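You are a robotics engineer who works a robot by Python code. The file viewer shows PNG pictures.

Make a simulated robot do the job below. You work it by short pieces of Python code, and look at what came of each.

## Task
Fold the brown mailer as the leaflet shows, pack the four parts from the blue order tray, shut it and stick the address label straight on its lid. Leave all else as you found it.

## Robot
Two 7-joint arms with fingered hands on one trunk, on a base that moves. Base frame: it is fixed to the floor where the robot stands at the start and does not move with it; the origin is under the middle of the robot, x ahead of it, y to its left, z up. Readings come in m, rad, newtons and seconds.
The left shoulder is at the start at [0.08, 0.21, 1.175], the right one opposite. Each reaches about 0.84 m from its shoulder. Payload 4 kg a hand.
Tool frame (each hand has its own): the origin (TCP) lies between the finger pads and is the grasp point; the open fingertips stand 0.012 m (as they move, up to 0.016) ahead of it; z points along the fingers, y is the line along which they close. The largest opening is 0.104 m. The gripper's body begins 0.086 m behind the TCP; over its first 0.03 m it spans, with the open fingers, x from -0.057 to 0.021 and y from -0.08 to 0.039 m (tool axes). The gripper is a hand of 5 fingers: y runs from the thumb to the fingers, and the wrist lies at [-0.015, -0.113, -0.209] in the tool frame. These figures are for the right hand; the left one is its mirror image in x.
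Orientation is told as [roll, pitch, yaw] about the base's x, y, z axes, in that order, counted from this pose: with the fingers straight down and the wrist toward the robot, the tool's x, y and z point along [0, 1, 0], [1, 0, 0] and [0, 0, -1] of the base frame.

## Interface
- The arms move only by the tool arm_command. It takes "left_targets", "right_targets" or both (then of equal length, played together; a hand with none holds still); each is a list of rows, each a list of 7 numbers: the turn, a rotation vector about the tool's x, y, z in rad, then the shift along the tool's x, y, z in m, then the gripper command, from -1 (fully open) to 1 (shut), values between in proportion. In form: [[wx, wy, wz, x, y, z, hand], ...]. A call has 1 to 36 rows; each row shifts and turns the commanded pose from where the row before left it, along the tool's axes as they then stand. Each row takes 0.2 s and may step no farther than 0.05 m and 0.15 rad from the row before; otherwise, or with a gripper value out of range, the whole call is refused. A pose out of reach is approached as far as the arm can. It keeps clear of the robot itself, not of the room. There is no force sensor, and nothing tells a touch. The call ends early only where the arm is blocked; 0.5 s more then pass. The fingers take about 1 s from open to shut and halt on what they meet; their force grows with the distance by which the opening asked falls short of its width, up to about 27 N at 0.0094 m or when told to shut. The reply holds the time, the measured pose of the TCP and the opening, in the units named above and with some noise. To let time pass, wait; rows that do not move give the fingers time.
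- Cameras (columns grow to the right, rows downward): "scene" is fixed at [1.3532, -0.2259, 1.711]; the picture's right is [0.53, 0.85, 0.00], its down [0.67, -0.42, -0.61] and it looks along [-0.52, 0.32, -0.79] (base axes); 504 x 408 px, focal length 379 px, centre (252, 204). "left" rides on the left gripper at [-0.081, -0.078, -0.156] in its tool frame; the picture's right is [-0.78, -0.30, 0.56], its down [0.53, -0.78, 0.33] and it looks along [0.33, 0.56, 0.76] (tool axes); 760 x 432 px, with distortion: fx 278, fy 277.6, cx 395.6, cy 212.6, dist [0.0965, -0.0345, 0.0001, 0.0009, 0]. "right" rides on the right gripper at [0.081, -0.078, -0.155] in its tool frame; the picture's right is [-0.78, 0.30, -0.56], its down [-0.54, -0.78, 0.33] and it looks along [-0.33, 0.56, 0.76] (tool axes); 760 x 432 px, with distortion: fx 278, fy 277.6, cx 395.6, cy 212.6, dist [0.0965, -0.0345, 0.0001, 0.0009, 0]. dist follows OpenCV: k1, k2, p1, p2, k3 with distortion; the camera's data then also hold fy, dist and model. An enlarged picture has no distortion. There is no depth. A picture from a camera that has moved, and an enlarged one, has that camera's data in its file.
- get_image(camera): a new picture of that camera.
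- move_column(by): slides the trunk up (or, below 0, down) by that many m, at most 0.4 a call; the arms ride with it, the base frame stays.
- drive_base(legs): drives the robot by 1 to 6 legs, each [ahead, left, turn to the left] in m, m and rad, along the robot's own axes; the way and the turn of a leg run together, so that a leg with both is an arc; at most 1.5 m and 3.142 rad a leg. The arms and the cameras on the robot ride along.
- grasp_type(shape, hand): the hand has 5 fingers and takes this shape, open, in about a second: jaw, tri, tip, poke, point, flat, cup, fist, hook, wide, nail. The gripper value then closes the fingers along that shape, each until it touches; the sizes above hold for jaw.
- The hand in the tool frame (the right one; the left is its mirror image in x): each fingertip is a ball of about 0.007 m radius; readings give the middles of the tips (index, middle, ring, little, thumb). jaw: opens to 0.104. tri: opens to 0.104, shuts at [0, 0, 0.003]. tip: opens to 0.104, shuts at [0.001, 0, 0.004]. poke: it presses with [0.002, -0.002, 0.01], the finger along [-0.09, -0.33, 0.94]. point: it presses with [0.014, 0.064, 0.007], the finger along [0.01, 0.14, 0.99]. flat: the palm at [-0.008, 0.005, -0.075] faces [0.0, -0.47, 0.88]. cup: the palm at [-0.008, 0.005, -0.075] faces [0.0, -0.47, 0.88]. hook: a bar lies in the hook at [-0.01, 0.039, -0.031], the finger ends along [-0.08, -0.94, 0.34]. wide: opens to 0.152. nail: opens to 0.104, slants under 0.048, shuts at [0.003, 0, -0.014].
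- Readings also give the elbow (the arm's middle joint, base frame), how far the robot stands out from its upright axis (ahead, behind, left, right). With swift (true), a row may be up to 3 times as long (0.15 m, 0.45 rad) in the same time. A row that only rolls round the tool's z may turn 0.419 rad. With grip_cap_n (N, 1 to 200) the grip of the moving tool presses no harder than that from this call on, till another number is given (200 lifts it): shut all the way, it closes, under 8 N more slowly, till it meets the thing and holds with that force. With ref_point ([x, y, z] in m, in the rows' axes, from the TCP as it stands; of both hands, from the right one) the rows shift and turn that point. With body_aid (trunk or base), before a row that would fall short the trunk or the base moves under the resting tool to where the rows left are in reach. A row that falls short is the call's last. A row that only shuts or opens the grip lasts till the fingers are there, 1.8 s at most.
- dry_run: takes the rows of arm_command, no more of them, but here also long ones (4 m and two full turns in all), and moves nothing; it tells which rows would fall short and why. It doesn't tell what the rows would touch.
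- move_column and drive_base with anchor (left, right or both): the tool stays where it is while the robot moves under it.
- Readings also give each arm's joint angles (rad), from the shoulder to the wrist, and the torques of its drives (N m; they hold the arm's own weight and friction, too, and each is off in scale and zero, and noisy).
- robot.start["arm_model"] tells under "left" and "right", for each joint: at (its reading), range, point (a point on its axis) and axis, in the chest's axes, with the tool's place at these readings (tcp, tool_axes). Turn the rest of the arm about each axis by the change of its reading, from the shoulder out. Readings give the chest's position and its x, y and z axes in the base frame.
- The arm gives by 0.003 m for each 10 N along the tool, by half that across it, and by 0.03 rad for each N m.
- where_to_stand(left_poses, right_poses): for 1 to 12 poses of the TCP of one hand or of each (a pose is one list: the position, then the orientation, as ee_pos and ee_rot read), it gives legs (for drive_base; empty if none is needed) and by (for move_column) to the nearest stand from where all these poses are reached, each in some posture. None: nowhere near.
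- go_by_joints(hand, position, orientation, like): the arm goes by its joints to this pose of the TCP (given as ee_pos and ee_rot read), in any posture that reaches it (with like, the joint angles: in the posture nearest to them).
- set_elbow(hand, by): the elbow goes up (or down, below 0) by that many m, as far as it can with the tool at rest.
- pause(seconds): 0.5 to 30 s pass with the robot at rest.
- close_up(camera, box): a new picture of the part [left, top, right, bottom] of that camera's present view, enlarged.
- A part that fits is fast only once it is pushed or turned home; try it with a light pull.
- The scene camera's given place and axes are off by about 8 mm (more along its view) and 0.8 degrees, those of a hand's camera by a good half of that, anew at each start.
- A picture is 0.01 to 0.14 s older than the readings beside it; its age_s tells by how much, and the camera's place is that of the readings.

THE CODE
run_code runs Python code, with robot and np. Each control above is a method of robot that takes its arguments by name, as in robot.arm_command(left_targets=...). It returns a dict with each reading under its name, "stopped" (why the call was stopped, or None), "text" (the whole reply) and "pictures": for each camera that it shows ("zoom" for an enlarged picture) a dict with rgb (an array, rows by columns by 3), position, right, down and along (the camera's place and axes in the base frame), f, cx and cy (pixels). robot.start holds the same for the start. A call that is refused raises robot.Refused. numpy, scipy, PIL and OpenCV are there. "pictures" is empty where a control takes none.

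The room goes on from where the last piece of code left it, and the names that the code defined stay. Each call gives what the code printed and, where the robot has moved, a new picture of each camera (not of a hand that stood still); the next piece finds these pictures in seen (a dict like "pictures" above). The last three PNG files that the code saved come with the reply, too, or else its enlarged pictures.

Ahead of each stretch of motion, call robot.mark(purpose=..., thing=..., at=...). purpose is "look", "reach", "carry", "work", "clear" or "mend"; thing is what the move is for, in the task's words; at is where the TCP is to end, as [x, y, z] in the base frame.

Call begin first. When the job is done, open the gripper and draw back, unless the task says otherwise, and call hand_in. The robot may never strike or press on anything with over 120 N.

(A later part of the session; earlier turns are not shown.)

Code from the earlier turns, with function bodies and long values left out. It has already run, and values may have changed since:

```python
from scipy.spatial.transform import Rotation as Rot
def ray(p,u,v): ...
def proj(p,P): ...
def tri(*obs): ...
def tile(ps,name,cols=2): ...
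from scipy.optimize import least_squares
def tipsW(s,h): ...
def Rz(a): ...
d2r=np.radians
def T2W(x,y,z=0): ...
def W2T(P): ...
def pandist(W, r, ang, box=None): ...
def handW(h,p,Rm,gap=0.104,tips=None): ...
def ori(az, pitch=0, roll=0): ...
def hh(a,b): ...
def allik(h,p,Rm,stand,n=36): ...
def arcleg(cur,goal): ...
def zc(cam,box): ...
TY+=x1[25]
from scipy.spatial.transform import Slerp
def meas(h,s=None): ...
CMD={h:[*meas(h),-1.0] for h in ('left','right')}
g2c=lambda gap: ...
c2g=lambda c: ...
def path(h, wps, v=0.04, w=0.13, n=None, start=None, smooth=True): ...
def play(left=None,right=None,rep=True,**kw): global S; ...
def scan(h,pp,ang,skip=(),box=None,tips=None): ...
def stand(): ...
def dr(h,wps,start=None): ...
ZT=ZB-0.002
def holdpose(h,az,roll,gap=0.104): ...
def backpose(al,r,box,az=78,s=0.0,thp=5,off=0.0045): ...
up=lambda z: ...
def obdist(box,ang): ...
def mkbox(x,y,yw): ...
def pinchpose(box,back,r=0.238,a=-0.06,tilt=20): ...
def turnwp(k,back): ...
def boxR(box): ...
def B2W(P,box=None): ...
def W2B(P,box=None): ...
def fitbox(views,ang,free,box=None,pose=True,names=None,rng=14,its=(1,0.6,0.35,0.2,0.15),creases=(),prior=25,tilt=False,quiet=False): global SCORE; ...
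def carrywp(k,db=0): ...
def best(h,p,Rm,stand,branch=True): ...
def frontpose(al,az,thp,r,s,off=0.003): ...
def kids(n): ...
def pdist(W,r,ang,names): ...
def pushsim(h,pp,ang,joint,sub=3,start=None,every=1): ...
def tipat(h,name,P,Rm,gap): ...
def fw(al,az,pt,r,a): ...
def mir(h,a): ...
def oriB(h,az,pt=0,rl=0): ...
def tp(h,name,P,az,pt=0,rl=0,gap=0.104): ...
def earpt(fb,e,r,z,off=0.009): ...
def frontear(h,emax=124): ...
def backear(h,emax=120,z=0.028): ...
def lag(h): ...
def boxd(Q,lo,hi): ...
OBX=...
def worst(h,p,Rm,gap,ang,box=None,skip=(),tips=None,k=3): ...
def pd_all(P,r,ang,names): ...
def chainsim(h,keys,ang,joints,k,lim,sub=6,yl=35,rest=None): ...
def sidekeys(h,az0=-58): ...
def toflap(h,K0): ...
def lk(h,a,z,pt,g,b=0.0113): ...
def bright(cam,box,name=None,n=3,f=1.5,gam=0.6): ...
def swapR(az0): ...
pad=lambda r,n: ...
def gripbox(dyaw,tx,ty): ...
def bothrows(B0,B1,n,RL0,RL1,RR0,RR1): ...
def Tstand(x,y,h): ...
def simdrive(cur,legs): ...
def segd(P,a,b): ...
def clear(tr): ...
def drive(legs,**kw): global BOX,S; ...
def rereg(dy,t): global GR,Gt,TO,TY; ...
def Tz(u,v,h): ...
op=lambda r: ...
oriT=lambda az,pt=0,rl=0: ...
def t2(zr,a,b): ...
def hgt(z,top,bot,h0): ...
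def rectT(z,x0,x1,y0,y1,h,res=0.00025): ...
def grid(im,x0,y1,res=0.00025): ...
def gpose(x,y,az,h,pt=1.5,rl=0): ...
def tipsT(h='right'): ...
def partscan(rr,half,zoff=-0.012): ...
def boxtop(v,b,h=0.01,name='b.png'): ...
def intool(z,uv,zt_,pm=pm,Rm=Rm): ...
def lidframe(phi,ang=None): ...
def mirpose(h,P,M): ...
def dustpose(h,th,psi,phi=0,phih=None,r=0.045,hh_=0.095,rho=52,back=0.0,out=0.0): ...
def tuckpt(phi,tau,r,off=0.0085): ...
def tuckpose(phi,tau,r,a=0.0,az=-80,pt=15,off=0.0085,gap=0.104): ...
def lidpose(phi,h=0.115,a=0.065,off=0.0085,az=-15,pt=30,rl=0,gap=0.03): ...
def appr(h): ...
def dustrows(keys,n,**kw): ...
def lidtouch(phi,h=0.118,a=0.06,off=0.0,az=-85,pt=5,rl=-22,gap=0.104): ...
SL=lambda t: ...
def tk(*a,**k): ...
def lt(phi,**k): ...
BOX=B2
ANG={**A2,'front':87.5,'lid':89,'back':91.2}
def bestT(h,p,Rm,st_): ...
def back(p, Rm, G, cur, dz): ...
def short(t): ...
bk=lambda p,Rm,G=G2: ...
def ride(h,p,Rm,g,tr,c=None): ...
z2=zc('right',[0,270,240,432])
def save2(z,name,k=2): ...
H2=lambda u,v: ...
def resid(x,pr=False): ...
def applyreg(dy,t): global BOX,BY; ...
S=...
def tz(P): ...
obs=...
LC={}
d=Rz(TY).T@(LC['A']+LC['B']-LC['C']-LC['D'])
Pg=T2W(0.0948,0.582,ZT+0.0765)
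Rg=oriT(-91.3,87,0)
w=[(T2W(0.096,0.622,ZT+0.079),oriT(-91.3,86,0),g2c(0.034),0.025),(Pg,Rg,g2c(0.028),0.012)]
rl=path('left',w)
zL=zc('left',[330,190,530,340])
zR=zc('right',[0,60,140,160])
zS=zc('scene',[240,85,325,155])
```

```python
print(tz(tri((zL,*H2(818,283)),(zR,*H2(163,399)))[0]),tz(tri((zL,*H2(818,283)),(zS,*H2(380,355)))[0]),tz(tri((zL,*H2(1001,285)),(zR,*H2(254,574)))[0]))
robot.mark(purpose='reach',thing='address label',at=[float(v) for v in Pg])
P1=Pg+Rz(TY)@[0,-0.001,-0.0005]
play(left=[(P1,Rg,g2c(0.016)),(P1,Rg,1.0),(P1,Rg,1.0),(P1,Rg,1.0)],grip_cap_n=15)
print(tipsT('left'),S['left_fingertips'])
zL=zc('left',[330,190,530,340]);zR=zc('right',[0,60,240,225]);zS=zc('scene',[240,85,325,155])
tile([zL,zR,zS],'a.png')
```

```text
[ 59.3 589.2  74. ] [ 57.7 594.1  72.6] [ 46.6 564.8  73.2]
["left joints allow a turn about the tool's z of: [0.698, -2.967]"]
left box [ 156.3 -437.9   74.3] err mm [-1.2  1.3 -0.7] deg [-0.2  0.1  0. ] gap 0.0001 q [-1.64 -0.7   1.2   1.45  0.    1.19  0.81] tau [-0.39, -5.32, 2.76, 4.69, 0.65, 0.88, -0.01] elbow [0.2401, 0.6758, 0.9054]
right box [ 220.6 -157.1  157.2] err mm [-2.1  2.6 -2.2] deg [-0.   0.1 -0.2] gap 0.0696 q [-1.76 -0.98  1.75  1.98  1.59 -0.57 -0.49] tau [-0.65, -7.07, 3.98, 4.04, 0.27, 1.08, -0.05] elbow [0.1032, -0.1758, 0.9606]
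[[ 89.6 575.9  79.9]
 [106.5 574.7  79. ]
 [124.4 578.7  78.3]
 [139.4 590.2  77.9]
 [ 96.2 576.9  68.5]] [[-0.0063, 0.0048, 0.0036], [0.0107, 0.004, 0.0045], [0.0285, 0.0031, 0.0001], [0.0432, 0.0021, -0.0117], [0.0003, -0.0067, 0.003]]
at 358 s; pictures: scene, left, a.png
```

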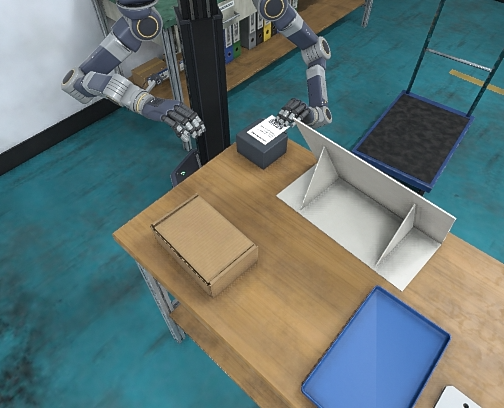

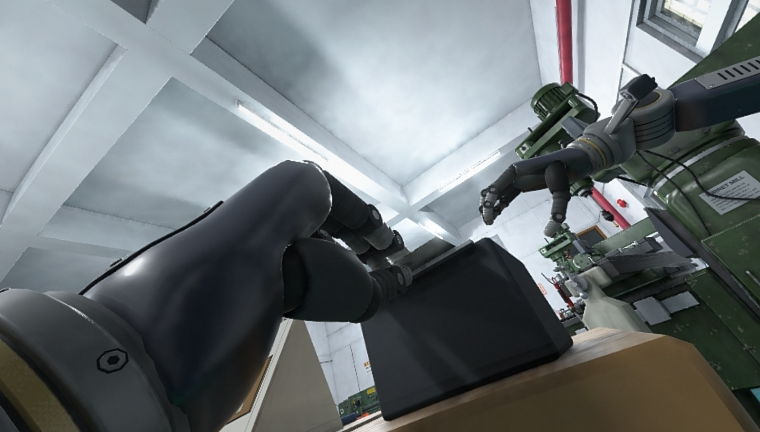

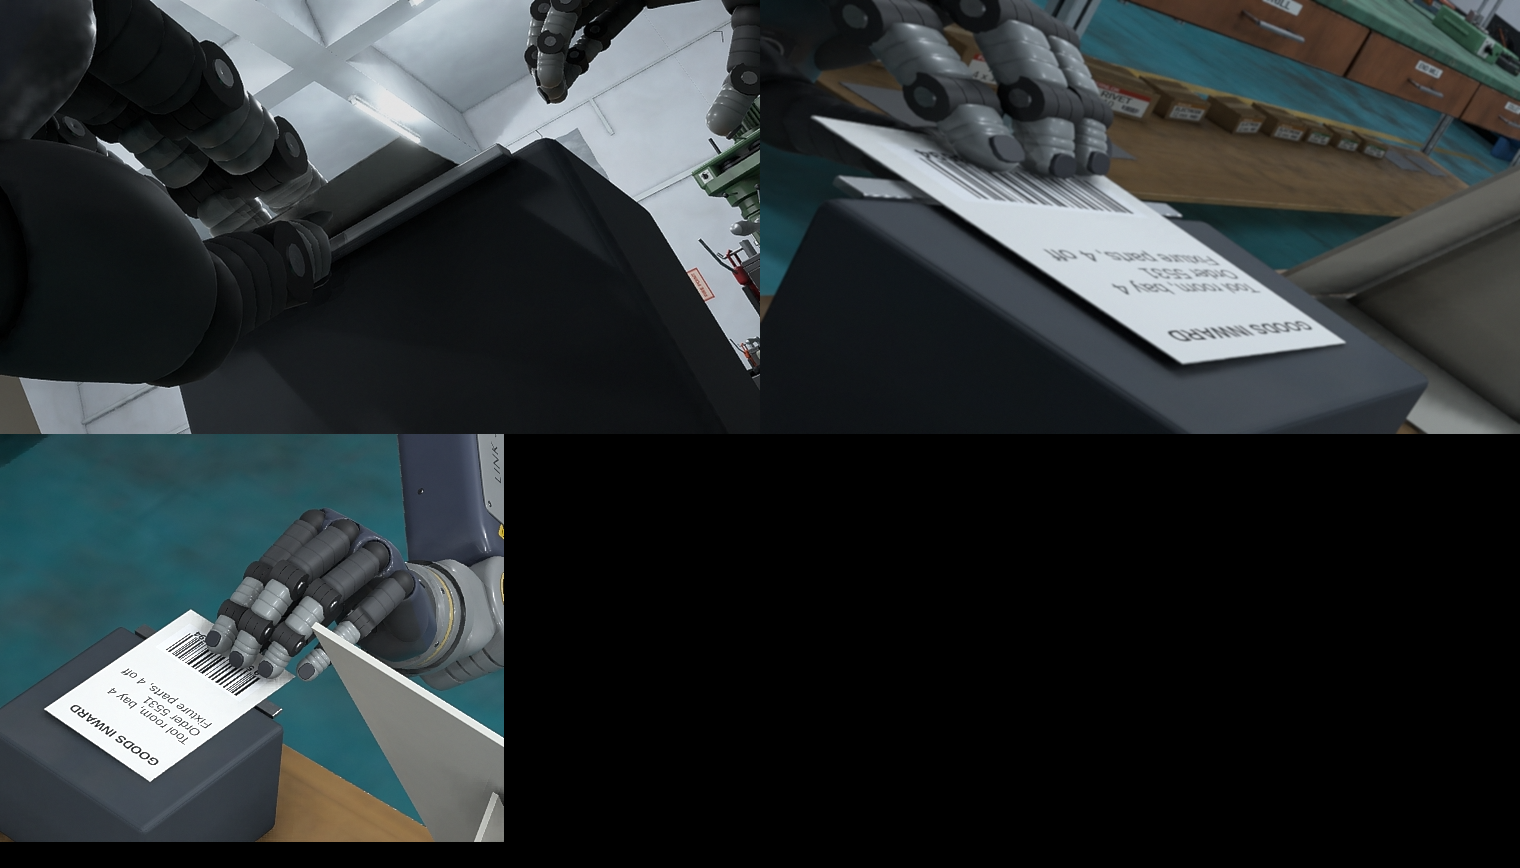

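```python
w=[(P1+Rz(TY)@[0,0.001,0.012],oriT(-91.3,86,0),1,0.006),(P1+Rz(TY)@[0,0.008,0.06],oriT(-91.3,85,0),1,0.018)]
rl=path('left',w);print(len(rl),short(dr('left',rl)))
robot.mark(purpose='carry',thing='address label',at=[float(v) for v in w[-1][0]])
play(left=rl);print(tipsT('left'),S['left_fingertips'])
zL=zc('left',[330,170,550,340]);zR=zc('right',[0,20,260,200]);zS=zc('scene',[235,70,330,150])
save2(zL,'a.png');save2(zR,'b.png');save2(zS,'c.png')
```

```text
5 every row is in reach
["left joints allow a turn about the tool's z of: [0.873, -3.665]"]
left box [ 157.4 -445.8  133.1] err mm [-0.6  1.5 -1.9] deg [-0.   0.2  0.2] gap 0.0001 q [-1.59 -0.82  1.23  1.66  0.03  1.03  0.9 ] tau [-0.17, -5.71, 3.15, 4.71, 1.04, 0.96, 0.11] elbow [0.2347, 0.7052, 0.9304]
right box [ 220.5 -157.3  157.2] err mm [-2.3  2.5 -2.2] deg [ 0.   0.1 -0.3] gap 0.0696 q [-1.76 -0.98  1.75  1.98  1.59 -0.57 -0.49] tau [-0.98, -7.21, 4.25, 3.86, 0.29, 1.08, 0.02] elbow [0.1009, -0.1775, 0.9623]
[[ 89.4 583.8 138.9]
 [104.8 582.8 137.3]
 [123.3 587.  135.9]
 [138.8 598.1 137.1]
 [ 95.6 585.1 127.2]] [[-0.0059, 0.0051, 0.0034], [0.0095, 0.0036, 0.0042], [0.0279, 0.0019, -0.0002], [0.0432, 0.0021, -0.0117], [0.0003, -0.0067, 0.003]]
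a.png (434, 760, 3)
b.png (434, 760, 3)
c.png (408, 504, 3)
at 360 s; pictures: scene, left, a.png, b.png, c.png
```

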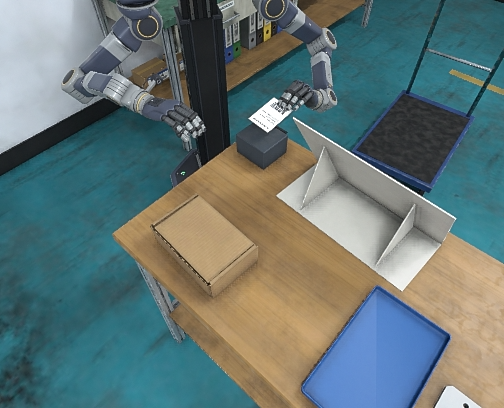

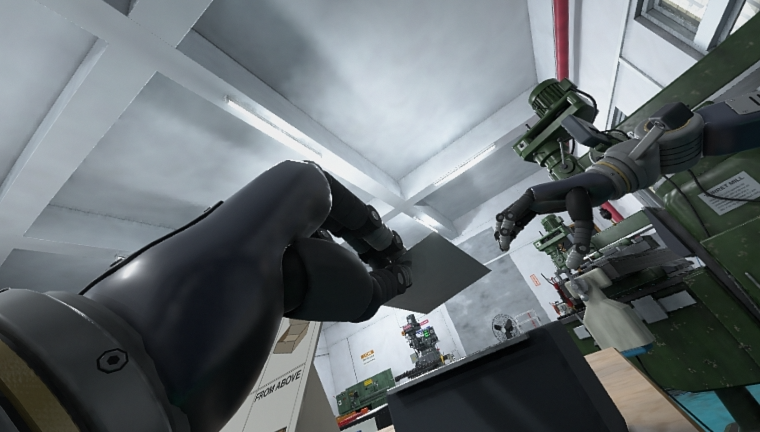

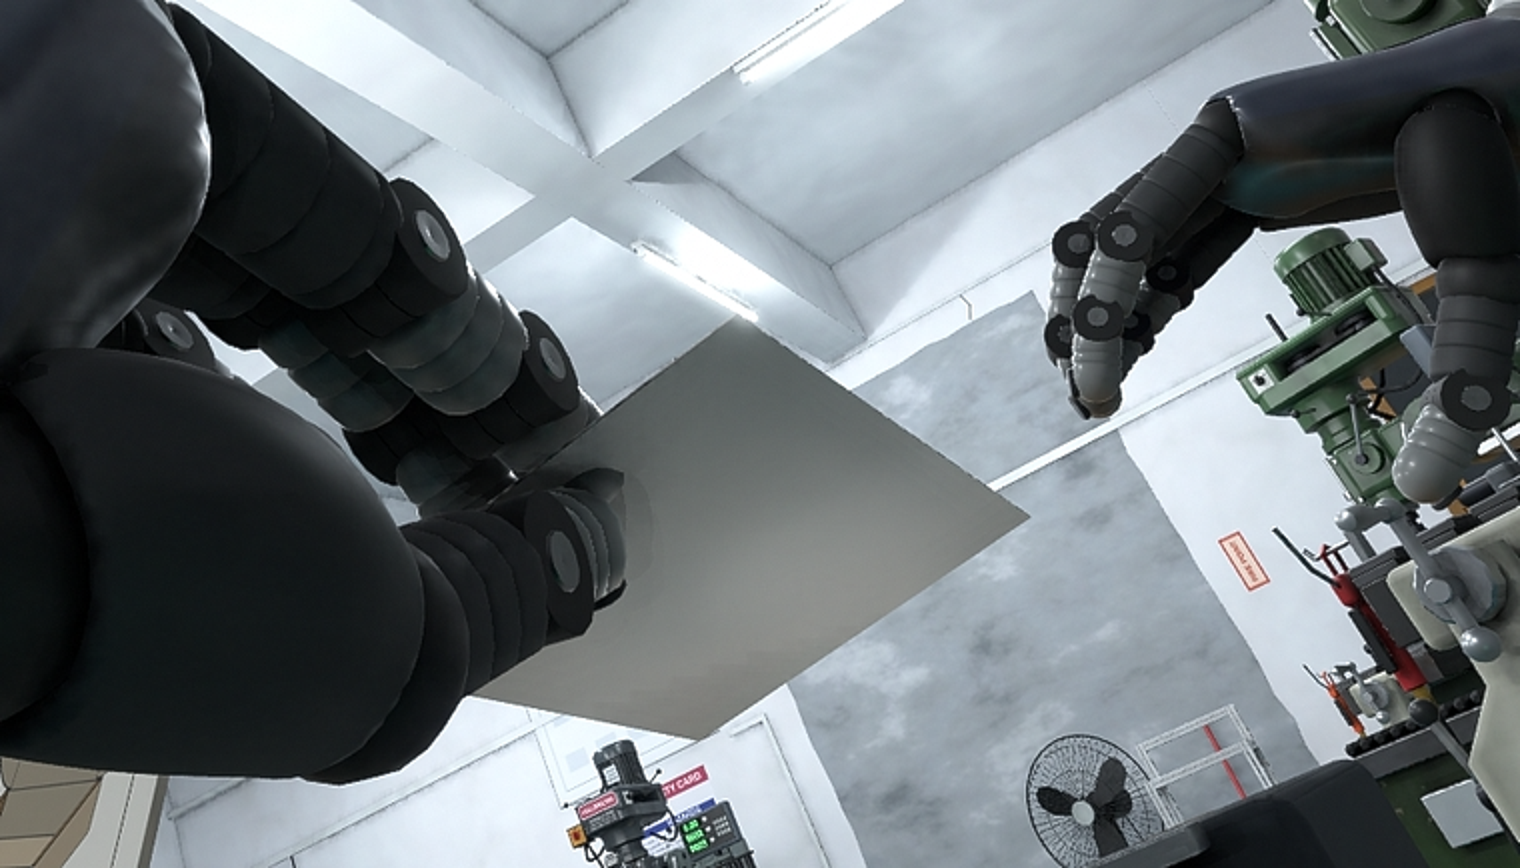

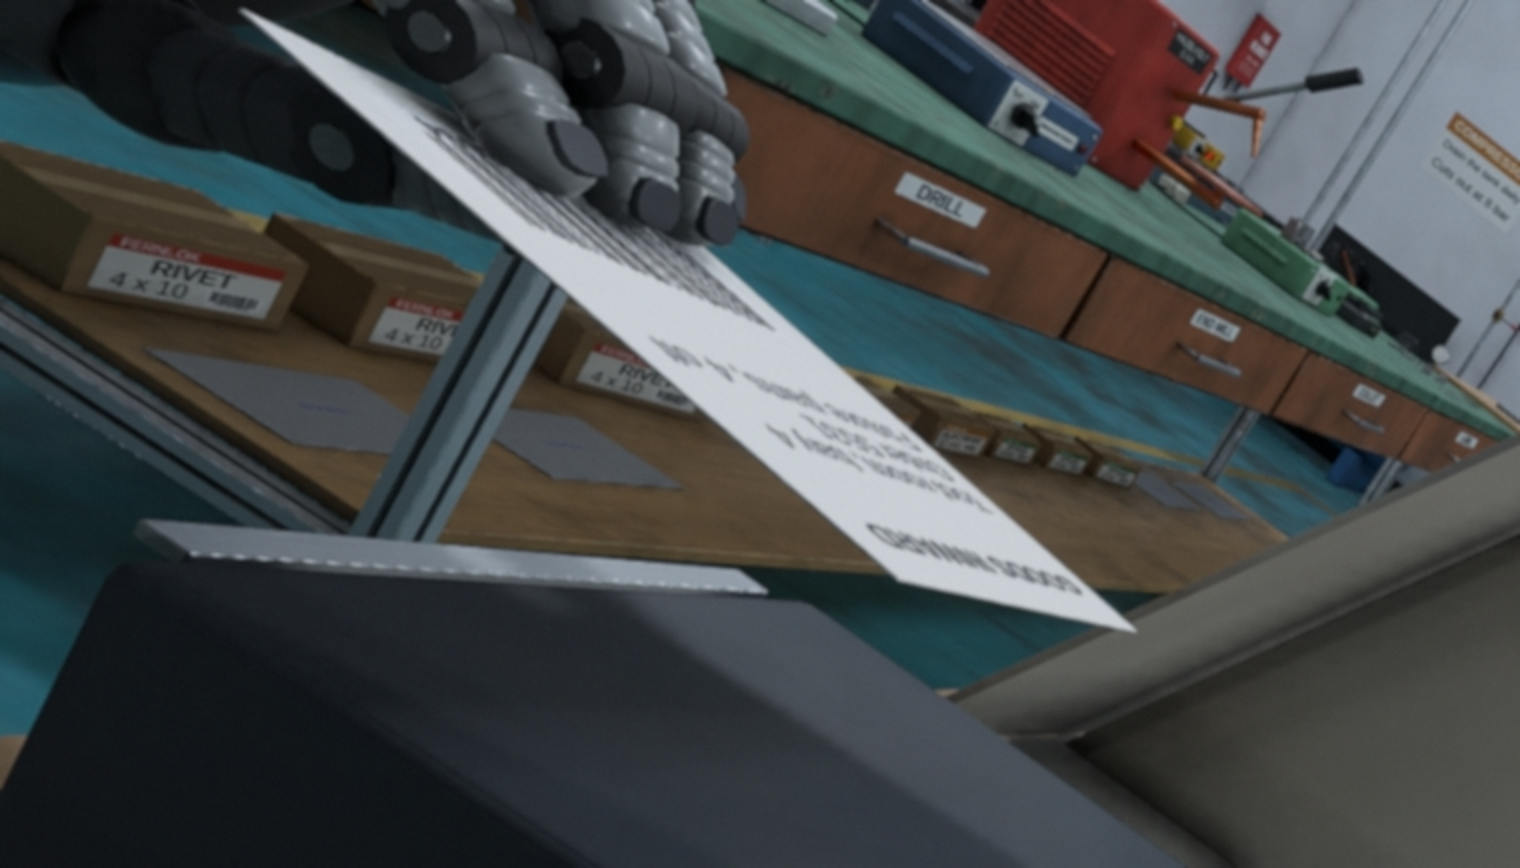

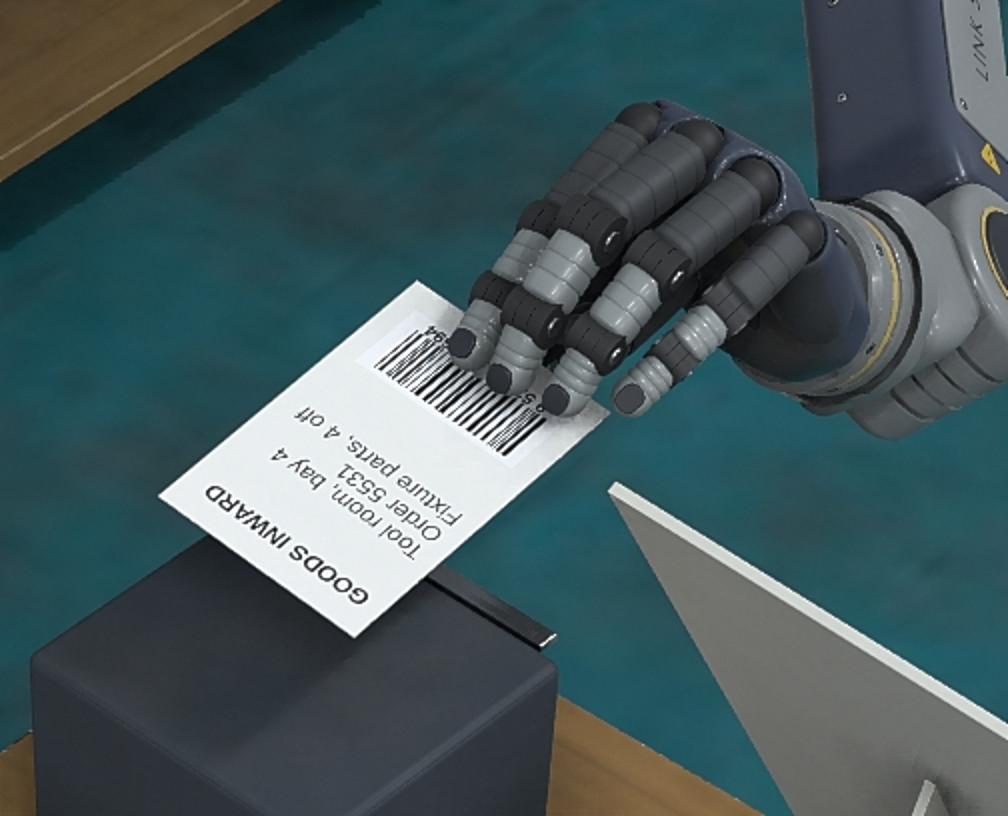

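```python
LW,LH=0.076,0.114
LM={'D':np.array([-LW/2,-LH/2,0]),'C':np.array([LW/2,-LH/2,0]),'A':np.array([-LW/2,LH/2,0]),'B':np.array([LW/2,LH/2,0])}
# label frame: y from the pinched (barcode) end to the far end; x toward the little finger; z = x cross y (down)
def fitlabel(ob,p0,R0_,pr=True):
    def f(x):
        Rm=Rot.from_rotvec(x[3:]).as_matrix()@R0_;o=[]
        for n,v,uv in ob:
            P=p0+x[:3]+Rm@LM[n];d=ray(v,*uv);e=P-v['position'];o+=list((e-d*(e@d))*1000)
        return o
    so=least_squares(f,np.zeros(6),x_scale=[.001]*3+[.01]*3)
    if pr: print('res mm',np.linalg.norm(so.fun.reshape(-1,3),axis=1).round(1))
    return p0+so.x[:3],Rot.from_rotvec(so.x[3:]).as_matrix()@R0_
ob=[('D',zL,H2(738,315)),('D',zR,H2(240,9)),('D',zS,H2(416,280)),('A',zL,H2(1030,516)),('A',zR,H2(897,580)),('A',zS,H2(159,496)),('B',zL,H2(705,739)),('B',zR,H2(1138,632)),('B',zS,H2(356,637)),('C',zS,H2(610,413))]
ph,Rh=meas('left');Rl0=np.c_[Rh[:,0],Rh[:,2],-Rh[:,1]]
for sel in (lambda o:True,lambda o:o[1] is not zS,lambda o:o[1] is not zR,lambda o:o[1] is zS,lambda o:o[1] is zL):
    pl_,Rl_=fitlabel([o for o in ob if sel(o)],ph+Rh[:,2]*0.05,Rl0)
    print((Rh.T@(pl_-ph)*1000).round(1),np.degrees(Rot.from_matrix(Rh.T@Rl_@Rl0.T@Rh).as_rotvec()).round(1))
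pl_,Rl_=fitlabel(ob,ph+Rh[:,2]*0.05,Rl0);LIN=(Rh.T@(pl_-ph),Rh.T@Rl_)
for n in LM: print(n,tz(pl_+Rl_@LM[n]),((LIN[0]+LIN[1]@LM[n])*1000).round(1))
```

```text
res mm [0.9 1.  1.  0.9 1.7 1.3 1.1 1.5 1.3 0.4]
[ 1.7  0.  48.7] [ 1.9  0.1 -6.5]
res mm [0.8 0.7 0.9 1.  0.4 0.5]
[ 1.1  0.1 50.1] [ 1.9  0.2 -6.7]
res mm [0.5 0.2 0.3 0.7 1.1 0.7 0.2]
[ 0.8 -0.7 46.8] [ 1.5  0.2 -7. ]
res mm [0.1 0.1 0.1 0.1]
[-0.3 -3.  45.1] [ 1.8  0.4 -7.3]
res mm [0. 0. 0.]
[ 1.4  1.  50.6] [ 1.9  0.2 -7. ]
res mm [0.9 1.  1.  0.9 1.7 1.3 1.1 1.5 1.3 0.4]
D [ 59.4 595.7 141.1] [-36.1   6.2  -8.1]
C [134.9 595.4 132.4] [39.4 -2.4 -8.5]
A [ 57.3 482.6 127.4] [-36.    2.5 105.8]
B [132.8 482.2 118.6] [ 39.5  -6.2 105.5]
at 360 s; pictures: none, as the robot has not moved
```

```python
LIN=(np.array([0.0013,0.0002,0.0495]),Rot.from_rotvec(np.radians([1.9,0.2,-6.8])).as_matrix()@np.array([[1,0,0],[0,0,-1],[0,1,0]]))
ZLID=0.0705
def labpose(a,bfar,zfar,tilt,yaw=0,box=None):
    # hand pose that puts the middle of the label's far edge at box (a,bfar,zfar), label sloping down to it by tilt deg
    box=box or BOX;Rb=Rz(box['yaw']+d2r(yaw));t=d2r(tilt)
    y=Rb@[0,-np.cos(t),-np.sin(t)];x=Rb@[1,0,0];Rl=np.c_[x,y,np.cross(x,y)]
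    if Rl[2,2]>0: Rl=np.c_[-x,y,np.cross(-x,y)]
    pc=B2W([a,bfar,zfar],box)-Rl@[0,LH/2,0];Rh=Rl@LIN[1].T;return pc-Rh@LIN[0],Rh
print(Rl_.round(2), 'z of label frame (down if -1):',Rl_[2,2])
for t in (10,12,14,16):
    p,Rm=labpose(-0.018,-0.056,ZLID,t);print(t,(W2B(p)*1000).round(1),worst('left',p,Rm,0.0,ANG,k=4))
print(ANG)
G3=Tstand(0.05,-0.40,72)
Pl,Rl=labpose(-0.018,-0.056,ZLID,14);print(bestT('left',Pl,Rl,(*G3,1.13)))
for az in (130,150,170):
    for pt in (10,20,35):
        Rr=oriT(az,pt,0);pr=B2W([-0.018,-0.046,0.074])-Rr@[0.002,-0.002,0.01]
        print(az,pt,bestT('right',pr,Rr,(*G3,1.13)),hh((Pl,Rl,0.0),(pr,Rr,0.0)))
```

```text
[[ 0.94  0.3  -0.15]
 [ 0.31 -0.95  0.08]
 [-0.12 -0.12 -0.99]] z of label frame (down if -1): -0.9859590681262972
10 [-19.   49.2  87. ] [(-7.6, 'front', 'th'), (-6.4, 'lid', 'th'), (-5.0, 'tuck', 'th'), (42.6, 'table', 'flange')]
12 [-19.   48.6  90.7] [(-3.0, 'front', 'th'), (-2.1, 'lid', 'th'), (-1.5, 'tuck', 'th'), (49.3, 'table', 'flange')]
14 [-19.   47.8  94.3] [(1.7, 'front', 'th'), (2.3, 'lid', 'th'), (2.5, 'tuck', 'th'), (56.1, 'table', 'flange')]
16 [-19.   46.9  97.9] [(6.3, 'front', 'th'), (6.6, 'lid', 'th'), (6.7, 'tuck', 'th'), (63.1, 'table', 'flange')]
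{'back': 91.2, 'lid': 89, 'front': 87.5, 'earFM': np.float64(88.16590661968463), 'earBM': np.float64(90.12029447276267), 'tuck': 88, 'dustM': 88, 'earFP': np.float64(89.03739565877531), 'earBP': np.float64(92.6002560314029), 'dustP': 88, 'sideP': np.float64(89.3349295827572), 'rimP': 88, 'inP': 93, 'sideM': 89, 'rimM': 88, 'inM': 94}
(0.42, 0.88, array([-0.85,  0.22, -0.07,  1.45, -1.99, -1.09,  1.56]), array([-0.08, -0.24,  0.83]))
130 10 (0.47, 0.88, array([ 0.37,  1.22, -1.05,  1.21,  1.32, -1.12, -0.37]), array([ 0.46, -0.18,  1.02])) (np.float64(55.7), 'idxtip', 'th')
130 20 (0.45, 1.03, array([ 0.48,  1.14, -1.1 ,  1.31,  1.4 , -0.94, -0.45]), array([ 0.48, -0.21,  1.  ])) (np.float64(42.7), 'idx', 'cam')
130 35 (0.44, 1.23, array([ 0.57,  0.93, -1.04,  1.38,  1.51, -0.78, -0.71]), array([ 0.47, -0.25,  0.94])) (np.float64(20.9), 'idx', 'cam')
150 10 (0.52, 0.79, array([ 0.32,  1.37, -1.2 ,  0.93,  1.8 , -1.19, -0.9 ]), array([ 0.46, -0.16,  1.06])) (np.float64(64.2), 'idxtip', 'th')
150 20 (0.51, 0.85, array([ 0.41,  1.32, -1.23,  0.98,  1.98, -1.08, -1.03]), array([ 0.48, -0.19,  1.05])) (np.float64(61.5), 'idxtip', 'th')
150 35 (0.51, 0.89, array([ 0.43,  1.08, -0.97,  0.99,  1.96, -1.12, -1.21]), array([ 0.46, -0.21,  0.98])) (np.float64(58.9), 'idxtip', 'th')
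170 10 (0.57, 0.57, array([ 0.15,  1.51, -1.38,  0.51,  2.17, -1.44, -1.39]), array([ 0.43, -0.13,  1.11])) (np.float64(69.3), 'midtip', 'idx')
170 20 (0.57, 0.54, array([ 0.18,  1.43, -1.24,  0.48,  2.2 , -1.47, -1.48]), array([ 0.43, -0.14,  1.08])) (np.float64(68.4), 'midtip', 'idx')
170 35 (0.58, 0.46, array([ 0.18,  1.34, -1.13,  0.36,  2.34, -1.55, -1.63]), array([ 0.43, -0.14,  1.05])) (np.float64(67.7), 'midtip', 'idx')
at 360 s; pictures: none, as the robot has not moved
```

```python
cur=tuple(S['robot x, y, heading'])
G1=Tstand(-0.39,0.06,3);G3=Tstand(0.05,-0.40,72)
legs=[arcleg(cur,G1),arcleg(G1,G3)];tr=simdrive(cur,legs);print(np.round(legs,3),clear(tr),[tuple(W2T([x,y,0])[:2].round(2).tolist()) for x,y,h in tr[::10]])
bk=lambda p,Rm: back(p,Rm,G3,cur,0)
Pl,Rl=labpose(-0.018,-0.056,ZLID,14)
PLc=Pl+Rz(TY)@[-0.03,-0.06,0.095];RLc=Rl
RRp=oriT(145,20,0);PRp=B2W([-0.018,-0.046,0.074])-RRp@[0.002,-0.002,0.01]
PRc=PRp+Rz(TY)@[0.13,-0.08,0.10];RRc=oriT(130,28,0)
cl=bk(PLc,RLc);cr=bk(PRc,RRc);print(tz(cl[0]),tz(cr[0]),tz(CMD['right'][0]))
mid=(T2W(0.085,0.585,ZT+0.185),Slerp([0,1],Rot.from_matrix([CMD['left'][1],cl[1]]))(0.15).as_matrix(),1)
rl=path('left',[mid,(*cl,1)],v=0.035,w=0.12);rr=path('right',[(*cr,CMD['right'][2])],n=len(rl));print(len(rl))
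print(short(dr('left',rl+path('left',[(*bk(Pl,Rl),1)],start=rl[-1]))));print(short(dr('right',rr+path('right',[(*bk(PRp,RRp),1)],start=rr[-1]))))
def labdist(p,Rm):
    g=np.array([[x,y,0] for x in np.linspace(-LW/2,LW/2,5) for y in np.linspace(-LH/2,LH/2,7)]);W=p+(LIN[0]+g@LIN[1].T)@Rm.T;Q=W2T(W)
    d={n:boxd(Q,lo,hi).min() for n,(lo,hi) in OBX.items()};d['box']=min(v.min() for v in pandist(W,np.zeros(len(W)),ANG,None).values());n=min(d,key=d.get);return round(float(d[n])*1000),n,W
scan('left',rl,ANG);scan('right',rr,ANG);print(min(labdist(p,Rm)[:2] for p,Rm,g in rl[1:]))
print(min(hh((a[0],a[1],0),(b[0],b[1],0.07)) for a,b in zip(rl,rr)))
def lab_hand(a,b):
    W=labdist(a[0],a[1])[2];Wb,rb,Nb=handW('right',b[0],b[1],c2g(b[2]));return round(float((np.linalg.norm(W[:,None]-Wb[None],axis=2)-rb).min())*1000)
print([lab_hand(a,b) for a,b in zip(rl,rr)])
RL_=ride('left',*cl,1,tr[::3]);scan('left',RL_,ANG);scan('right',ride('right',*cr,CMD['right'][2],tr[::3]),ANG);print(min(labdist(p,Rm)[:2] for p,Rm,g in RL_))
```

```text
[[ 0.108 -0.638  0.578]
 [ 0.073 -0.673  1.204]] {'side': np.float64(0.09), 'end': np.float64(0.09), 'pallet': np.float64(0.155), 'cable': np.float64(0.018)} [(-0.35, 0.68), (-0.39, 0.56), (-0.41, 0.43), (-0.42, 0.3), (-0.41, 0.17), (-0.39, 0.05), (-0.35, -0.08), (-0.28, -0.2), (-0.18, -0.29), (-0.07, -0.36)]
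[ 34.2 450.1 190.3] [ 72.  271.  185.1] [ 12.7 305.9 160.4]
11
left hand would fall short: row 10 (row 10: the arm would meet the robot's body; short by 0.02 m and 0.105 rad; another posture of the arm reaches the last pose; with body_aid the robot looks for a place from which the rows are in
right hand would fall short: row 4, 5, 6, 7, 8, 9, 10, 11, 12, 13, 14, 15, 16 (row 4: joint 1, 2 at its end (1 is at the shoulder); short by 0.009 m and 0.035 rad; another posture of the arm reaches the last pose; with body_aid th
left 11 [((54.9, 'disp', 'th'), 0), ((63.2, 'disp', 'flange'), 6), ((63.8, 'disp', 'flange'), 5)]
right 11 [((114.6, 'sideP', 'thtip'), 10), ((116.9, 'sideP', 'thtip'), 9), ((119.6, 'sideP', 'thtip'), 8)]
(71, 'disp')
(np.float64(147.5), 'idxtip', 'idx')
[157, 152, 148, 143, 138, 132, 126, 119, 112, 103, 94]
left 34 [((76.9, 'disp', 'th'), 0), ((80.5, 'disp', 'th'), 1), ((89.8, 'disp', 'th'), 2)]
right 34 [((85.0, 'sideP', 'thtip'), 8), ((85.1, 'sideP', 'thtip'), 9), ((87.6, 'rimP', 'thtip'), 7)]
(72, 'disp')
at 360 s; pictures: scene
```

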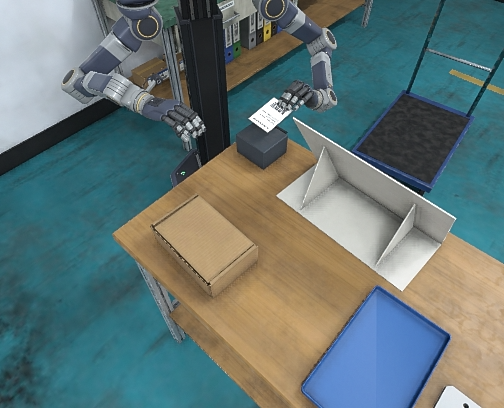

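```python
def sh2(t):
    import re
    m=re.search(r'short: row ([\d, ]+) \(row \d+: ([^;]*); short by ([\d.]+) m and ([\d.]+)',t)
    return 'ok' if t.startswith('every') else (m.groups() if m else t[:120])
for g,dzc in [((0.167,-0.40,88),0),((0.167,-0.45,88),0),((0.12,-0.42,80),0),((0.167,-0.40,88),0.08),((0.12,-0.42,80),0.08),((0.25,-0.42,95),0.0)]:
    G=Tstand(*g);b_=lambda p,Rm: back(p,Rm,G,cur,-dzc)
    cl=b_(Pl+Rz(TY)@[-0.03,-0.04,0.095],Rl)
    mid=(T2W(0.085,0.585,ZT+0.185-dzc/2),Slerp([0,1],Rot.from_matrix([CMD['left'][1],cl[1]]))(0.15).as_matrix(),1)
    print(g,dzc,'L',sh2(dr('left',path('left',[mid,(*cl,1),(*b_(Pl,Rl),1),(*b_(Pl+Rz(TY)@[0,-0.07,0.01],Rl),0.5)],v=0.04,w=0.13))))
    for az,pt in [(145,20),(145,40),(130,30),(160,40)]:
        R_=oriT(az,pt,0);p_=B2W([-0.018,-0.046,0.074])-R_@[0.002,-0.002,0.01]
        print('   R',az,pt,sh2(dr('right',path('right',[(*b_(p_+Rz(TY)@[0.11,-0.08,0.08],R_),0),(*b_(p_,R_),1),(*b_(p_+Rz(TY)@[0,-0.09,0],R_),1)]))))
```

```text
(0.167, -0.4, 88) 0 L ('9', "the arm would meet the robot's body", '0.009', '0.052')
   R 145 20 ('3, 4, 5, 6, 7, 8, 9', 'joint 1, 2 at its end (1 is at the shoulder)', '0.002', '0.105')
   R 145 40 ('4, 5, 6, 7', 'joint 1, 2 at its end (1 is at the shoulder)', '0.02', '0.0')
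   R 130 30 ('4, 5, 6, 7', 'joint 1, 2 at its end (1 is at the shoulder)', '0.029', '0.0')
   R 160 40 ('4, 5, 6, 7, 8, 9', 'joint 1, 2 at its end (1 is at the shoulder)', '0.001', '0.105')
(0.167, -0.45, 88) 0 L ok
   R 145 20 ('2, 3, 4, 5, 6, 7, 8, 9', 'joint 1, 2 at its end (1 is at the shoulder)', '0.005', '0.052')
   R 145 40 ('2, 3, 4, 5, 6, 7', 'joint 1, 2 at its end (1 is at the shoulder)', '0.012', '0.07')
   R 130 30 ('2, 3, 4, 5, 6, 7', 'joint 1, 2 at its end (1 is at the shoulder)', '0.016', '0.087')
   R 160 40 ('3, 4, 5, 6, 7, 8, 9', 'joint 1, 2 at its end (1 is at the shoulder)', '0.01', '0.105')
(0.12, -0.42, 80) 0 L ('11', "the arm would meet the robot's body", '0.012', '0.07')
   R 145 20 ('2, 3, 4, 5, 6, 7, 8, 9, 10', 'joint 1, 2 at its end (1 is at the shoulder)', '0.005', '0.052')
   R 145 40 ('2, 3, 4, 5, 6, 7, 8', 'joint 1, 2 at its end (1 is at the shoulder)', '0.007', '0.052')
   R 130 30 ('2, 3, 4, 5, 6, 7', 'joint 1, 2 at its end (1 is at the shoulder)', '0.018', '0.105')
   R 160 40 ('3, 4, 5, 6, 7, 8, 9, 10, 11', 'joint 1, 2 at its end (1 is at the shoulder)', '0.006', '0.087')
(0.167, -0.4, 88) 0.08 L ok
   R 145 20 ('4, 5, 6, 7, 8, 9', 'joint 1, 2 at its end (1 is at the shoulder)', '0.016', '0.105')
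   R 145 40 ('5, 6, 7', 'joint 1 at its end (1 is at the shoulder)', '0.045', '0.0')
   R 130 30 ('5, 6, 7', 'joint 1 at its end (1 is at the shoulder)', '0.046', '0.0')
   R 160 40 ('4, 5, 6, 7, 8, 9', 'joint 1, 2 at its end (1 is at the shoulder)', '0.005', '0.035')
(0.12, -0.42, 80) 0.08 L ok
   R 145 20 ('2, 3, 4, 5, 6, 7, 8, 9, 10', 'joint 1, 2 at its end (1 is at the shoulder)', '0.003', '0.017')
   R 145 40 ('2, 3, 4, 5, 6, 7, 8', 'joint 1, 2 at its end (1 is at the shoulder)', '0.004', '0.017')
   R 130 30 ('2, 3, 4, 5, 6, 7', 'joint 1, 2 at its end (1 is at the shoulder)', '0.022', '0.07')
   R 160 40 ('3, 4, 5, 6, 7, 8, 9, 10, 11', 'joint 1, 2 at its end (1 is at the shoulder)', '0.007', '0.052')
(0.25, -0.42, 95) 0.0 L ok
   R 145 20 ('3, 4, 5, 6, 7, 8, 9', 'joint 1, 2 at its end (1 is at the shoulder)', '0.002', '0.105')
   R 145 40 ('3, 4, 5, 6', 'joint 1, 2 at its end (1 is at the shoulder)', '0.02', '0.0')
   R 130 30 ('3, 4, 5, 6, 7', 'joint 1, 2 at its end (1 is at the shoulder)', '0.005', '0.07')
   R 160 40 ('3, 4, 5, 6, 7, 8', 'joint 1, 2 at its end (1 is at the shoulder)', '0.001', '0.052')
at 360 s; pictures: scene
```

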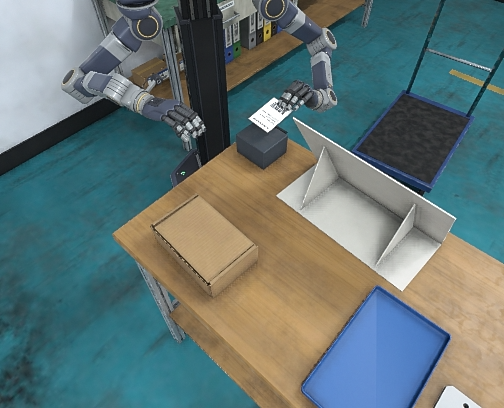

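```python
G3=Tstand(0.167,-0.45,88);b_=lambda p,Rm: back(p,Rm,G3,cur,0)
R_=oriT(145,20,0);p_=B2W([-0.018,-0.046,0.074])-R_@[0.002,-0.002,0.01]
def rel(a,l,z): return np.array([cur[0],cur[1],0])+Rz(cur[2])@[a,l,0]+[0,0,z]
hd=np.degrees(cur[2])
def torel(p): q=Rz(cur[2]).T@(p-[cur[0],cur[1],0]);return q.round(3)
print(torel(CMD['right'][0]),torel(b_(p_,R_)[0]),torel(b_(Pl,Rl)[0]),torel(CMD['left'][0]))
D,s=allik('right',CMD['right'][0],CMD['right'][1],stand(),n=36)
for t in s:
    if t[1][5]<0: print(round(t[0],2),t[1].round(2),torel(t[2]))
for m,az,pt in [((0.52,-0.2,1.0),0,60),((0.5,-0.25,1.0),-20,60),((0.5,-0.15,1.02),10,45),((0.55,-0.2,1.03),0,75),((0.45,-0.3,1.0),0,45),((0.6,-0.2,1.02),20,70)]:
    pp=path('right',[(rel(*m),ori(hd+az,pt,0),0),(*b_(p_+Rz(TY)@[0.11,-0.08,0.08],R_),0),(*b_(p_,R_),1)],v=0.045,w=0.14)
    print(m,az,pt,len(pp),sh2(dr('right',pp)))
```

```text
[ 0.507 -0.158  1.012] [ 0.631 -0.059  0.937] [ 0.536 -0.056  0.947] [0.436 0.128 0.988]
0.11 [-0.55  0.82  1.25  1.99  0.67 -1.9  -1.08] [ 0.254 -0.083  0.923]
0.03 [-0.6   0.96  1.38  1.99  0.53 -1.98 -1.21] [ 0.271 -0.058  0.958]
0.01 [-0.51  1.82  1.97  1.99 -0.5  -2.   -2.16] [ 0.323 -0.054  1.215]
0.09 [-0.44  1.95  2.09  1.99 -0.64 -1.92 -2.3 ] [ 0.32  -0.078  1.254]
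0.09 [-0.36  2.08  2.22  1.99 -0.77 -1.82 -2.41] [ 0.315 -0.107  1.288]
0.08 [ 1.14  2.08 -2.22  1.99 -1.56 -0.63 -2.91] [ 0.174 -0.451  1.289]
0.1 [ 1.23  1.96 -2.09  1.99 -1.67 -0.48 -2.9 ] [ 0.157 -0.475  1.254]
0.16 [ 1.29  1.83 -1.97  1.99 -1.82 -0.34 -2.84] [ 0.141 -0.494  1.215]
0.37 [ 1.34  1.69 -1.87  1.99 -2.12 -0.2  -2.63] [ 0.128 -0.505  1.173]
0.46 [ 1.4   1.4  -1.68  1.99  2.24 -0.18 -0.88] [ 0.11  -0.507  1.084]
0.46 [ 1.41  1.26 -1.58  1.99  1.87 -0.31 -0.59] [ 0.106 -0.496  1.039]
0.04 [-1.74 -1.11  1.65  1.99  1.69 -0.45 -0.51] [ 0.105 -0.479  0.997]
0.46 [ 1.41  1.11 -1.49  1.99  1.69 -0.45 -0.51] [ 0.105 -0.479  0.997]
0.11 [-1.76 -0.97  1.76  1.99  1.58 -0.6  -0.49] [ 0.107 -0.455  0.958]
0.48 [ 1.38  0.97 -1.38  1.99  1.58 -0.6  -0.49] [ 0.107 -0.455  0.958]
0.06 [-1.81 -0.82  1.89  1.99  1.49 -0.74 -0.5 ] [ 0.113 -0.426  0.923]
0.53 [ 1.34  0.82 -1.26  1.99  1.49 -0.74 -0.5 ] [ 0.113 -0.426  0.923]
0.61 [ 1.26  0.69 -1.1   1.99  1.41 -0.89 -0.52] [ 0.121 -0.391  0.894]
0.75 [ 1.12  0.57 -0.9   1.99  1.34 -1.03 -0.55] [ 0.132 -0.353  0.872]
0.83 [ 0.9   0.46 -0.61  1.99  1.26 -1.17 -0.6 ] [ 0.146 -0.312  0.856]
0.7 [ 0.59  0.4  -0.23  1.99  1.18 -1.31 -0.65] [ 0.162 -0.27   0.849]
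0.56 [ 0.21  0.4   0.21  1.99  1.1  -1.44 -0.71] [ 0.18  -0.228  0.849]
0.44 [-0.11  0.46  0.6   1.99  1.01 -1.57 -0.78] [ 0.198 -0.187  0.856]
0.32 [-0.33  0.56  0.89  1.99  0.91 -1.69 -0.87] [ 0.217 -0.148  0.872]
0.21 [-0.47  0.68  1.09  1.99  0.8  -1.8  -0.97] [ 0.236 -0.113  0.894]
(0.52, -0.2, 1.0) 0 60 21 ok
(0.5, -0.25, 1.0) -20 60 26 ok
(0.5, -0.15, 1.02) 10 45 18 ('5, 9, 10, 11, 12, 13, 14, 15, 16, 17, 18', 'joint 1 at its end (1 is at the shoulder)', '0.001', '0.105')
(0.55, -0.2, 1.03) 0 75 24 ok
(0.45, -0.3, 1.0) 0 45 18 ('12, 13, 14, 15, 16, 17, 18', 'joint 1, 2 at its end (1 is at the shoulder)', '0.006', '0.035')
(0.6, -0.2, 1.02) 20 70 19 ('10, 11, 12, 13, 14, 15, 16, 17, 18, 19', 'joint 1, 2 at its end (1 is at the shoulder)', '0.005', '0.105')
at 360 s; pictures: scene
```

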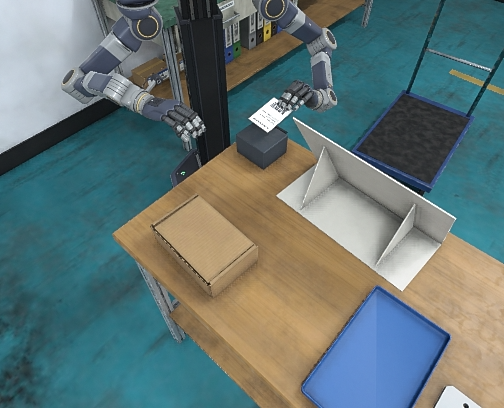

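```python
for g in [(0.167,-0.40,88),(0.167,-0.40,82),(0.14,-0.41,80),(0.167,-0.41,75)]:
    G3=Tstand(*g);b_=lambda p,Rm: back(p,Rm,G3,cur,0)
    legs=[arcleg(cur,G1),arcleg(G1,G3)];print(g,{k:float(v) for k,v in clear(simdrive(cur,legs)).items()},torel(b_(Pl,Rl)[0]))
    for m,az in [((0.5,0.03,1.04),-15),((0.5,0.0,1.04),0),((0.48,0.08,1.04),0)]:
        cl=(rel(*m),Rz(d2r(az))@Rz(cur[2]-BOX['yaw']+np.pi/2)@Rl)
        mid=(T2W(0.09,0.585,ZT+0.175),Slerp([0,1],Rot.from_matrix([CMD['left'][1],cl[1]]))(0.15).as_matrix(),1)
        pp=path('left',[mid,(*cl,1),(*b_(Pl,Rl),1),(*b_(Pl+Rz(TY)@[0,-0.035,0.0],Rl),0.7),(*b_(Pl+Rz(TY)@[-0.10,-0.06,0.09],Rl),0.5)],v=0.04,w=0.13)
        print('   L',m,az,len(pp),sh2(dr('left',pp)))
    for m,az,pt in [((0.52,-0.21,1.02),0,60),((0.52,-0.23,1.03),-5,62)]:
        pp=path('right',[(rel(*m),ori(hd+az,pt,0),0),(*b_(p_+Rz(TY)@[0.05,-0.02,0.06],R_),0),(*b_(p_,R_),1),(*b_(p_+Rz(TY)@[0,-0.09,0],R_),1)],v=0.045,w=0.14)
        print('   R',m,az,pt,len(pp),sh2(dr('right',pp)))
```

```text
(0.167, -0.4, 88) {'side': 0.094, 'end': 0.09, 'pallet': 0.044, 'cable': 0.024} [ 0.486 -0.057  0.947]
   L (0.5, 0.03, 1.04) -15 18 ('17, 18', "the arm would meet the robot's body", '0.01', '0.0')
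   L (0.5, 0.0, 1.04) 0 20 ok
   L (0.48, 0.08, 1.04) 0 21 ok
   R (0.52, -0.21, 1.02) 0 60 25 ok
   R (0.52, -0.23, 1.03) -5 62 26 ('16, 17, 18, 19, 20, 21, 22, 23', 'joint 1, 2 at its end (1 is at the shoulder)', '0.015', '0.105')
(0.167, -0.4, 82) {'side': 0.08, 'end': 0.08, 'pallet': 0.054, 'cable': 0.028} [ 0.49  -0.006  0.947]
   L (0.5, 0.03, 1.04) -15 18 ('18', "the arm would meet the robot's body", '0.037', '0.0')
   L (0.5, 0.0, 1.04) 0 20 ok
   L (0.48, 0.08, 1.04) 0 21 ok
   R (0.52, -0.21, 1.02) 0 60 26 ('14, 15, 16, 17, 18, 19, 20, 21, 22, 23', 'joint 1, 2 at its end (1 is at the shoulder)', '0.017', '0.105')
   R (0.52, -0.23, 1.03) -5 62 27 ok
(0.14, -0.41, 80) {'side': 0.087, 'end': 0.087, 'pallet': 0.076, 'cable': 0.019} [ 0.504 -0.014  0.947]
   L (0.5, 0.03, 1.04) -15 18 ('18', "the arm would meet the robot's body", '0.042', '0.0')
   L (0.5, 0.0, 1.04) 0 20 ok
   L (0.48, 0.08, 1.04) 0 21 ok
   R (0.52, -0.21, 1.02) 0 60 26 ok
   R (0.52, -0.23, 1.03) -5 62 28 ok
(0.167, -0.41, 75) {'side': 0.067, 'end': 0.067, 'pallet': 0.041, 'cable': 0.025} [0.496 0.056 0.947]
   L (0.5, 0.03, 1.04) -15 19 ok
   L (0.5, 0.0, 1.04) 0 21 ok
   L (0.48, 0.08, 1.04) 0 20 ok
   R (0.52, -0.21, 1.02) 0 60 26 ok
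   R (0.52, -0.23, 1.03) -5 62 28 ok
at 360 s; pictures: scene
```

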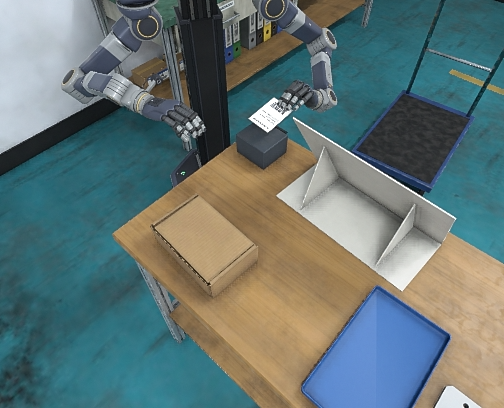

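```python
G3=Tstand(0.13,-0.395,77);b_=lambda p,Rm: back(p,Rm,G3,cur,0)
bestr=[]
for wx,wy,wh in [(-0.39,0.06,3),(-0.39,0.0,10),(-0.38,0.03,5)]:
  for mx,my,mh in [(-0.13,-0.33,60),(-0.16,-0.32,55),(-0.10,-0.34,68),(-0.2,-0.30,45),(-0.13,-0.34,72)]:
    Ga,Gb=Tstand(wx,wy,wh),Tstand(mx,my,mh);lg=[arcleg(cur,Ga),arcleg(Ga,Gb),arcleg(Gb,G3)];c=clear(simdrive(cur,lg));bestr.append((round(min(c['cable'],c['side']-0.02,c['end']-0.02,c['pallet']),3),(wx,wy,wh),(mx,my,mh),{k:float(v) for k,v in c.items()}))
for b in sorted(bestr,key=lambda b:-b[0])[:3]: print(b)
b=max(bestr,key=lambda b:b[0]);Ga,Gb=Tstand(*b[1]),Tstand(*b[2]);legs=[arcleg(cur,Ga),arcleg(Ga,Gb),arcleg(Gb,G3)];tr=simdrive(cur,legs)
cl=(rel(0.45,0.06,1.05),Rz(cur[2]-BOX['yaw']+np.pi/2)@Rl);cr=(rel(0.52,-0.22,1.03),ori(hd-3,61,0))
mid=(T2W(0.085,0.585,ZT+0.175),Slerp([0,1],Rot.from_matrix([CMD['left'][1],cl[1]]))(0.15).as_matrix(),1)
rl=path('left',[mid,(*cl,1)],v=0.035,w=0.12);rr=path('right',[(*cr,CMD['right'][2])],n=len(rl));print(len(rl))
print(sh2(dr('left',rl+path('left',[(*b_(Pl,Rl),1),(*b_(Pl+Rz(TY)@[0,-0.035,0.0],Rl),0.7),(*b_(Pl+Rz(TY)@[-0.10,-0.06,0.09],Rl),0.5)],start=rl[-1]))))
print(sh2(dr('right',rr+path('right',[(*b_(p_+Rz(TY)@[0.05,-0.02,0.06],R_),0),(*b_(p_,R_),1),(*b_(p_+Rz(TY)@[0,-0.09,0],R_),1)],start=rr[-1],v=0.045,w=0.14))))
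scan('left',rl,ANG);scan('right',rr,ANG);print([labdist(p,Rm)[:2] for p,Rm,g in rl],[lab_hand(a,b) for a,b in zip(rl,rr)])
RL_=ride('left',*cl,1,tr[::4]);scan('left',RL_,ANG);scan('right',ride('right',*cr,CMD['right'][2],tr[::4]),ANG);print(min(labdist(p,Rm)[:2] for p,Rm,g in RL_))
```

```text
(np.float64(0.04), (-0.39, 0.06, 3), (-0.1, -0.34, 68), {'side': 0.103, 'end': 0.09, 'pallet': 0.083, 'cable': 0.04})
(np.float64(0.04), (-0.39, 0.0, 10), (-0.1, -0.34, 68), {'side': 0.104, 'end': 0.091, 'pallet': 0.083, 'cable': 0.04})
(np.float64(0.04), (-0.38, 0.03, 5), (-0.1, -0.34, 68), {'side': 0.103, 'end': 0.09, 'pallet': 0.083, 'cable': 0.04})
9
('9', "the arm would meet the robot's body", '0.003', '0.035')
ok
left 9 [((51.1, 'disp', 'th'), 0), ((60.2, 'disp', 'th'), 1), ((64.8, 'disp', 'th'), 2)]
right 9 [((123.6, 'table', 'thtip'), 0), ((125.0, 'table', 'thtip'), 1), ((126.3, 'table', 'thtip'), 2)]
[(57, 'disp'), (65, 'disp'), (69, 'disp'), (73, 'disp'), (73, 'leaflet'), (68, 'leaflet'), (64, 'leaflet'), (60, 'leaflet'), (58, 'leaflet')] [165, 168, 173, 180, 189, 199, 192, 175, 159]
left 38 [((75.3, 'disp', 'flange'), 0), ((80.6, 'disp', 'th'), 1), ((81.6, 'disp', 'th'), 2)]
right 38 [((60.2, 'sideM', 'thtip'), 28), ((60.9, 'sideM', 'thtip'), 29), ((61.3, 'inM', 'thtip'), 27)]
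(60, 'leaflet')
at 360 s; pictures: scene
```

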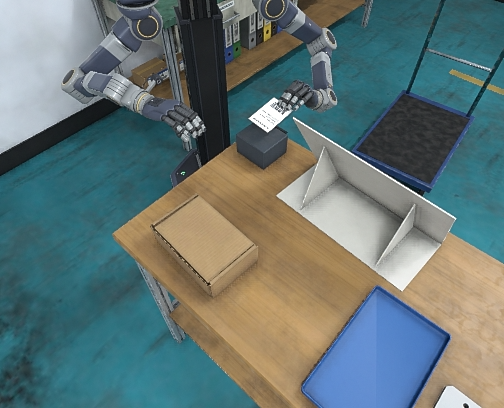

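```python
okp=None
for m,az in [((0.455,0.06,1.05),-8),((0.465,0.07,1.05),-4),((0.47,0.07,1.05),0),((0.46,0.06,1.05),-14)]:
    cl=(rel(*m),Rz(d2r(az))@Rz(cur[2]-BOX['yaw']+np.pi/2)@Rl)
    mid=(T2W(0.085,0.585,ZT+0.175),Slerp([0,1],Rot.from_matrix([CMD['left'][1],cl[1]]))(0.15).as_matrix(),1)
    rl=path('left',[mid,(*cl,1)],v=0.035,w=0.11)
    t=sh2(dr('left',rl+path('left',[(*b_(Pl,Rl),1),(*b_(Pl+Rz(TY)@[0,-0.035,0.0],Rl),0.7),(*b_(Pl+Rz(TY)@[-0.10,-0.06,0.09],Rl),0.5)],start=rl[-1])))
    c=min(labdist(p,Rm)[:2] for p,Rm,g in rl+ride('left',*cl,1,tr[::4]));print(m,az,len(rl),t,c)
    if t=='ok' and c[0]>=40: okp=rl;break
if okp:
    rr=path('right',[(*cr,CMD['right'][2])],n=len(rl));print(sh2(dr('right',rr)))
    robot.mark(purpose='carry',thing='address label',at=[float(v) for v in cl[0]])
    play(left=rl,right=rr)
    for h in CMD: print(h,'elbow rel',torel(np.array(S[h+'_elbow'])))
```

```text
(0.455, 0.06, 1.05) -8 9 ('18, 19', "the arm would meet the robot's body", '0.032', '0.0') (57, 'disp')
(0.465, 0.07, 1.05) -4 9 ok (41, 'leaflet')
ok
["left joints allow a turn about the tool's z of: [0.175, 0.0]", "right joints allow a turn about the tool's z of: [0.0, -0.873]"]
left box [ 157.6 -382.1  197.2] err mm [-0.5  0.  -0.1] deg [0.2 0.1 0.4] gap 0.0001 q [ 0.6  -0.39 -0.92  2.21 -0.19  0.05 -0.27] tau [-0.98, 0.2, -1.62, 6.24, 0.12, 1.56, -0.01] elbow [0.0846, 0.4471, 0.8581]
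right box [236.6 -95.2 175. ] err mm [-2.1  3.  -2.3] deg [ 0.2  0.  -0.4] gap 0.0697 q [-1.46 -0.02  1.51  2.24 -0.04 -0.52  0.06] tau [-0.87, 0.0, -0.25, 6.68, -0.02, 1.16, -0.04] elbow [0.1008, 0.0659, 0.8322]
left elbow rel [-0.034  0.149  0.858]
right elbow rel [ 0.058 -0.221  0.832]
at 363 s; pictures: scene, right, left
```

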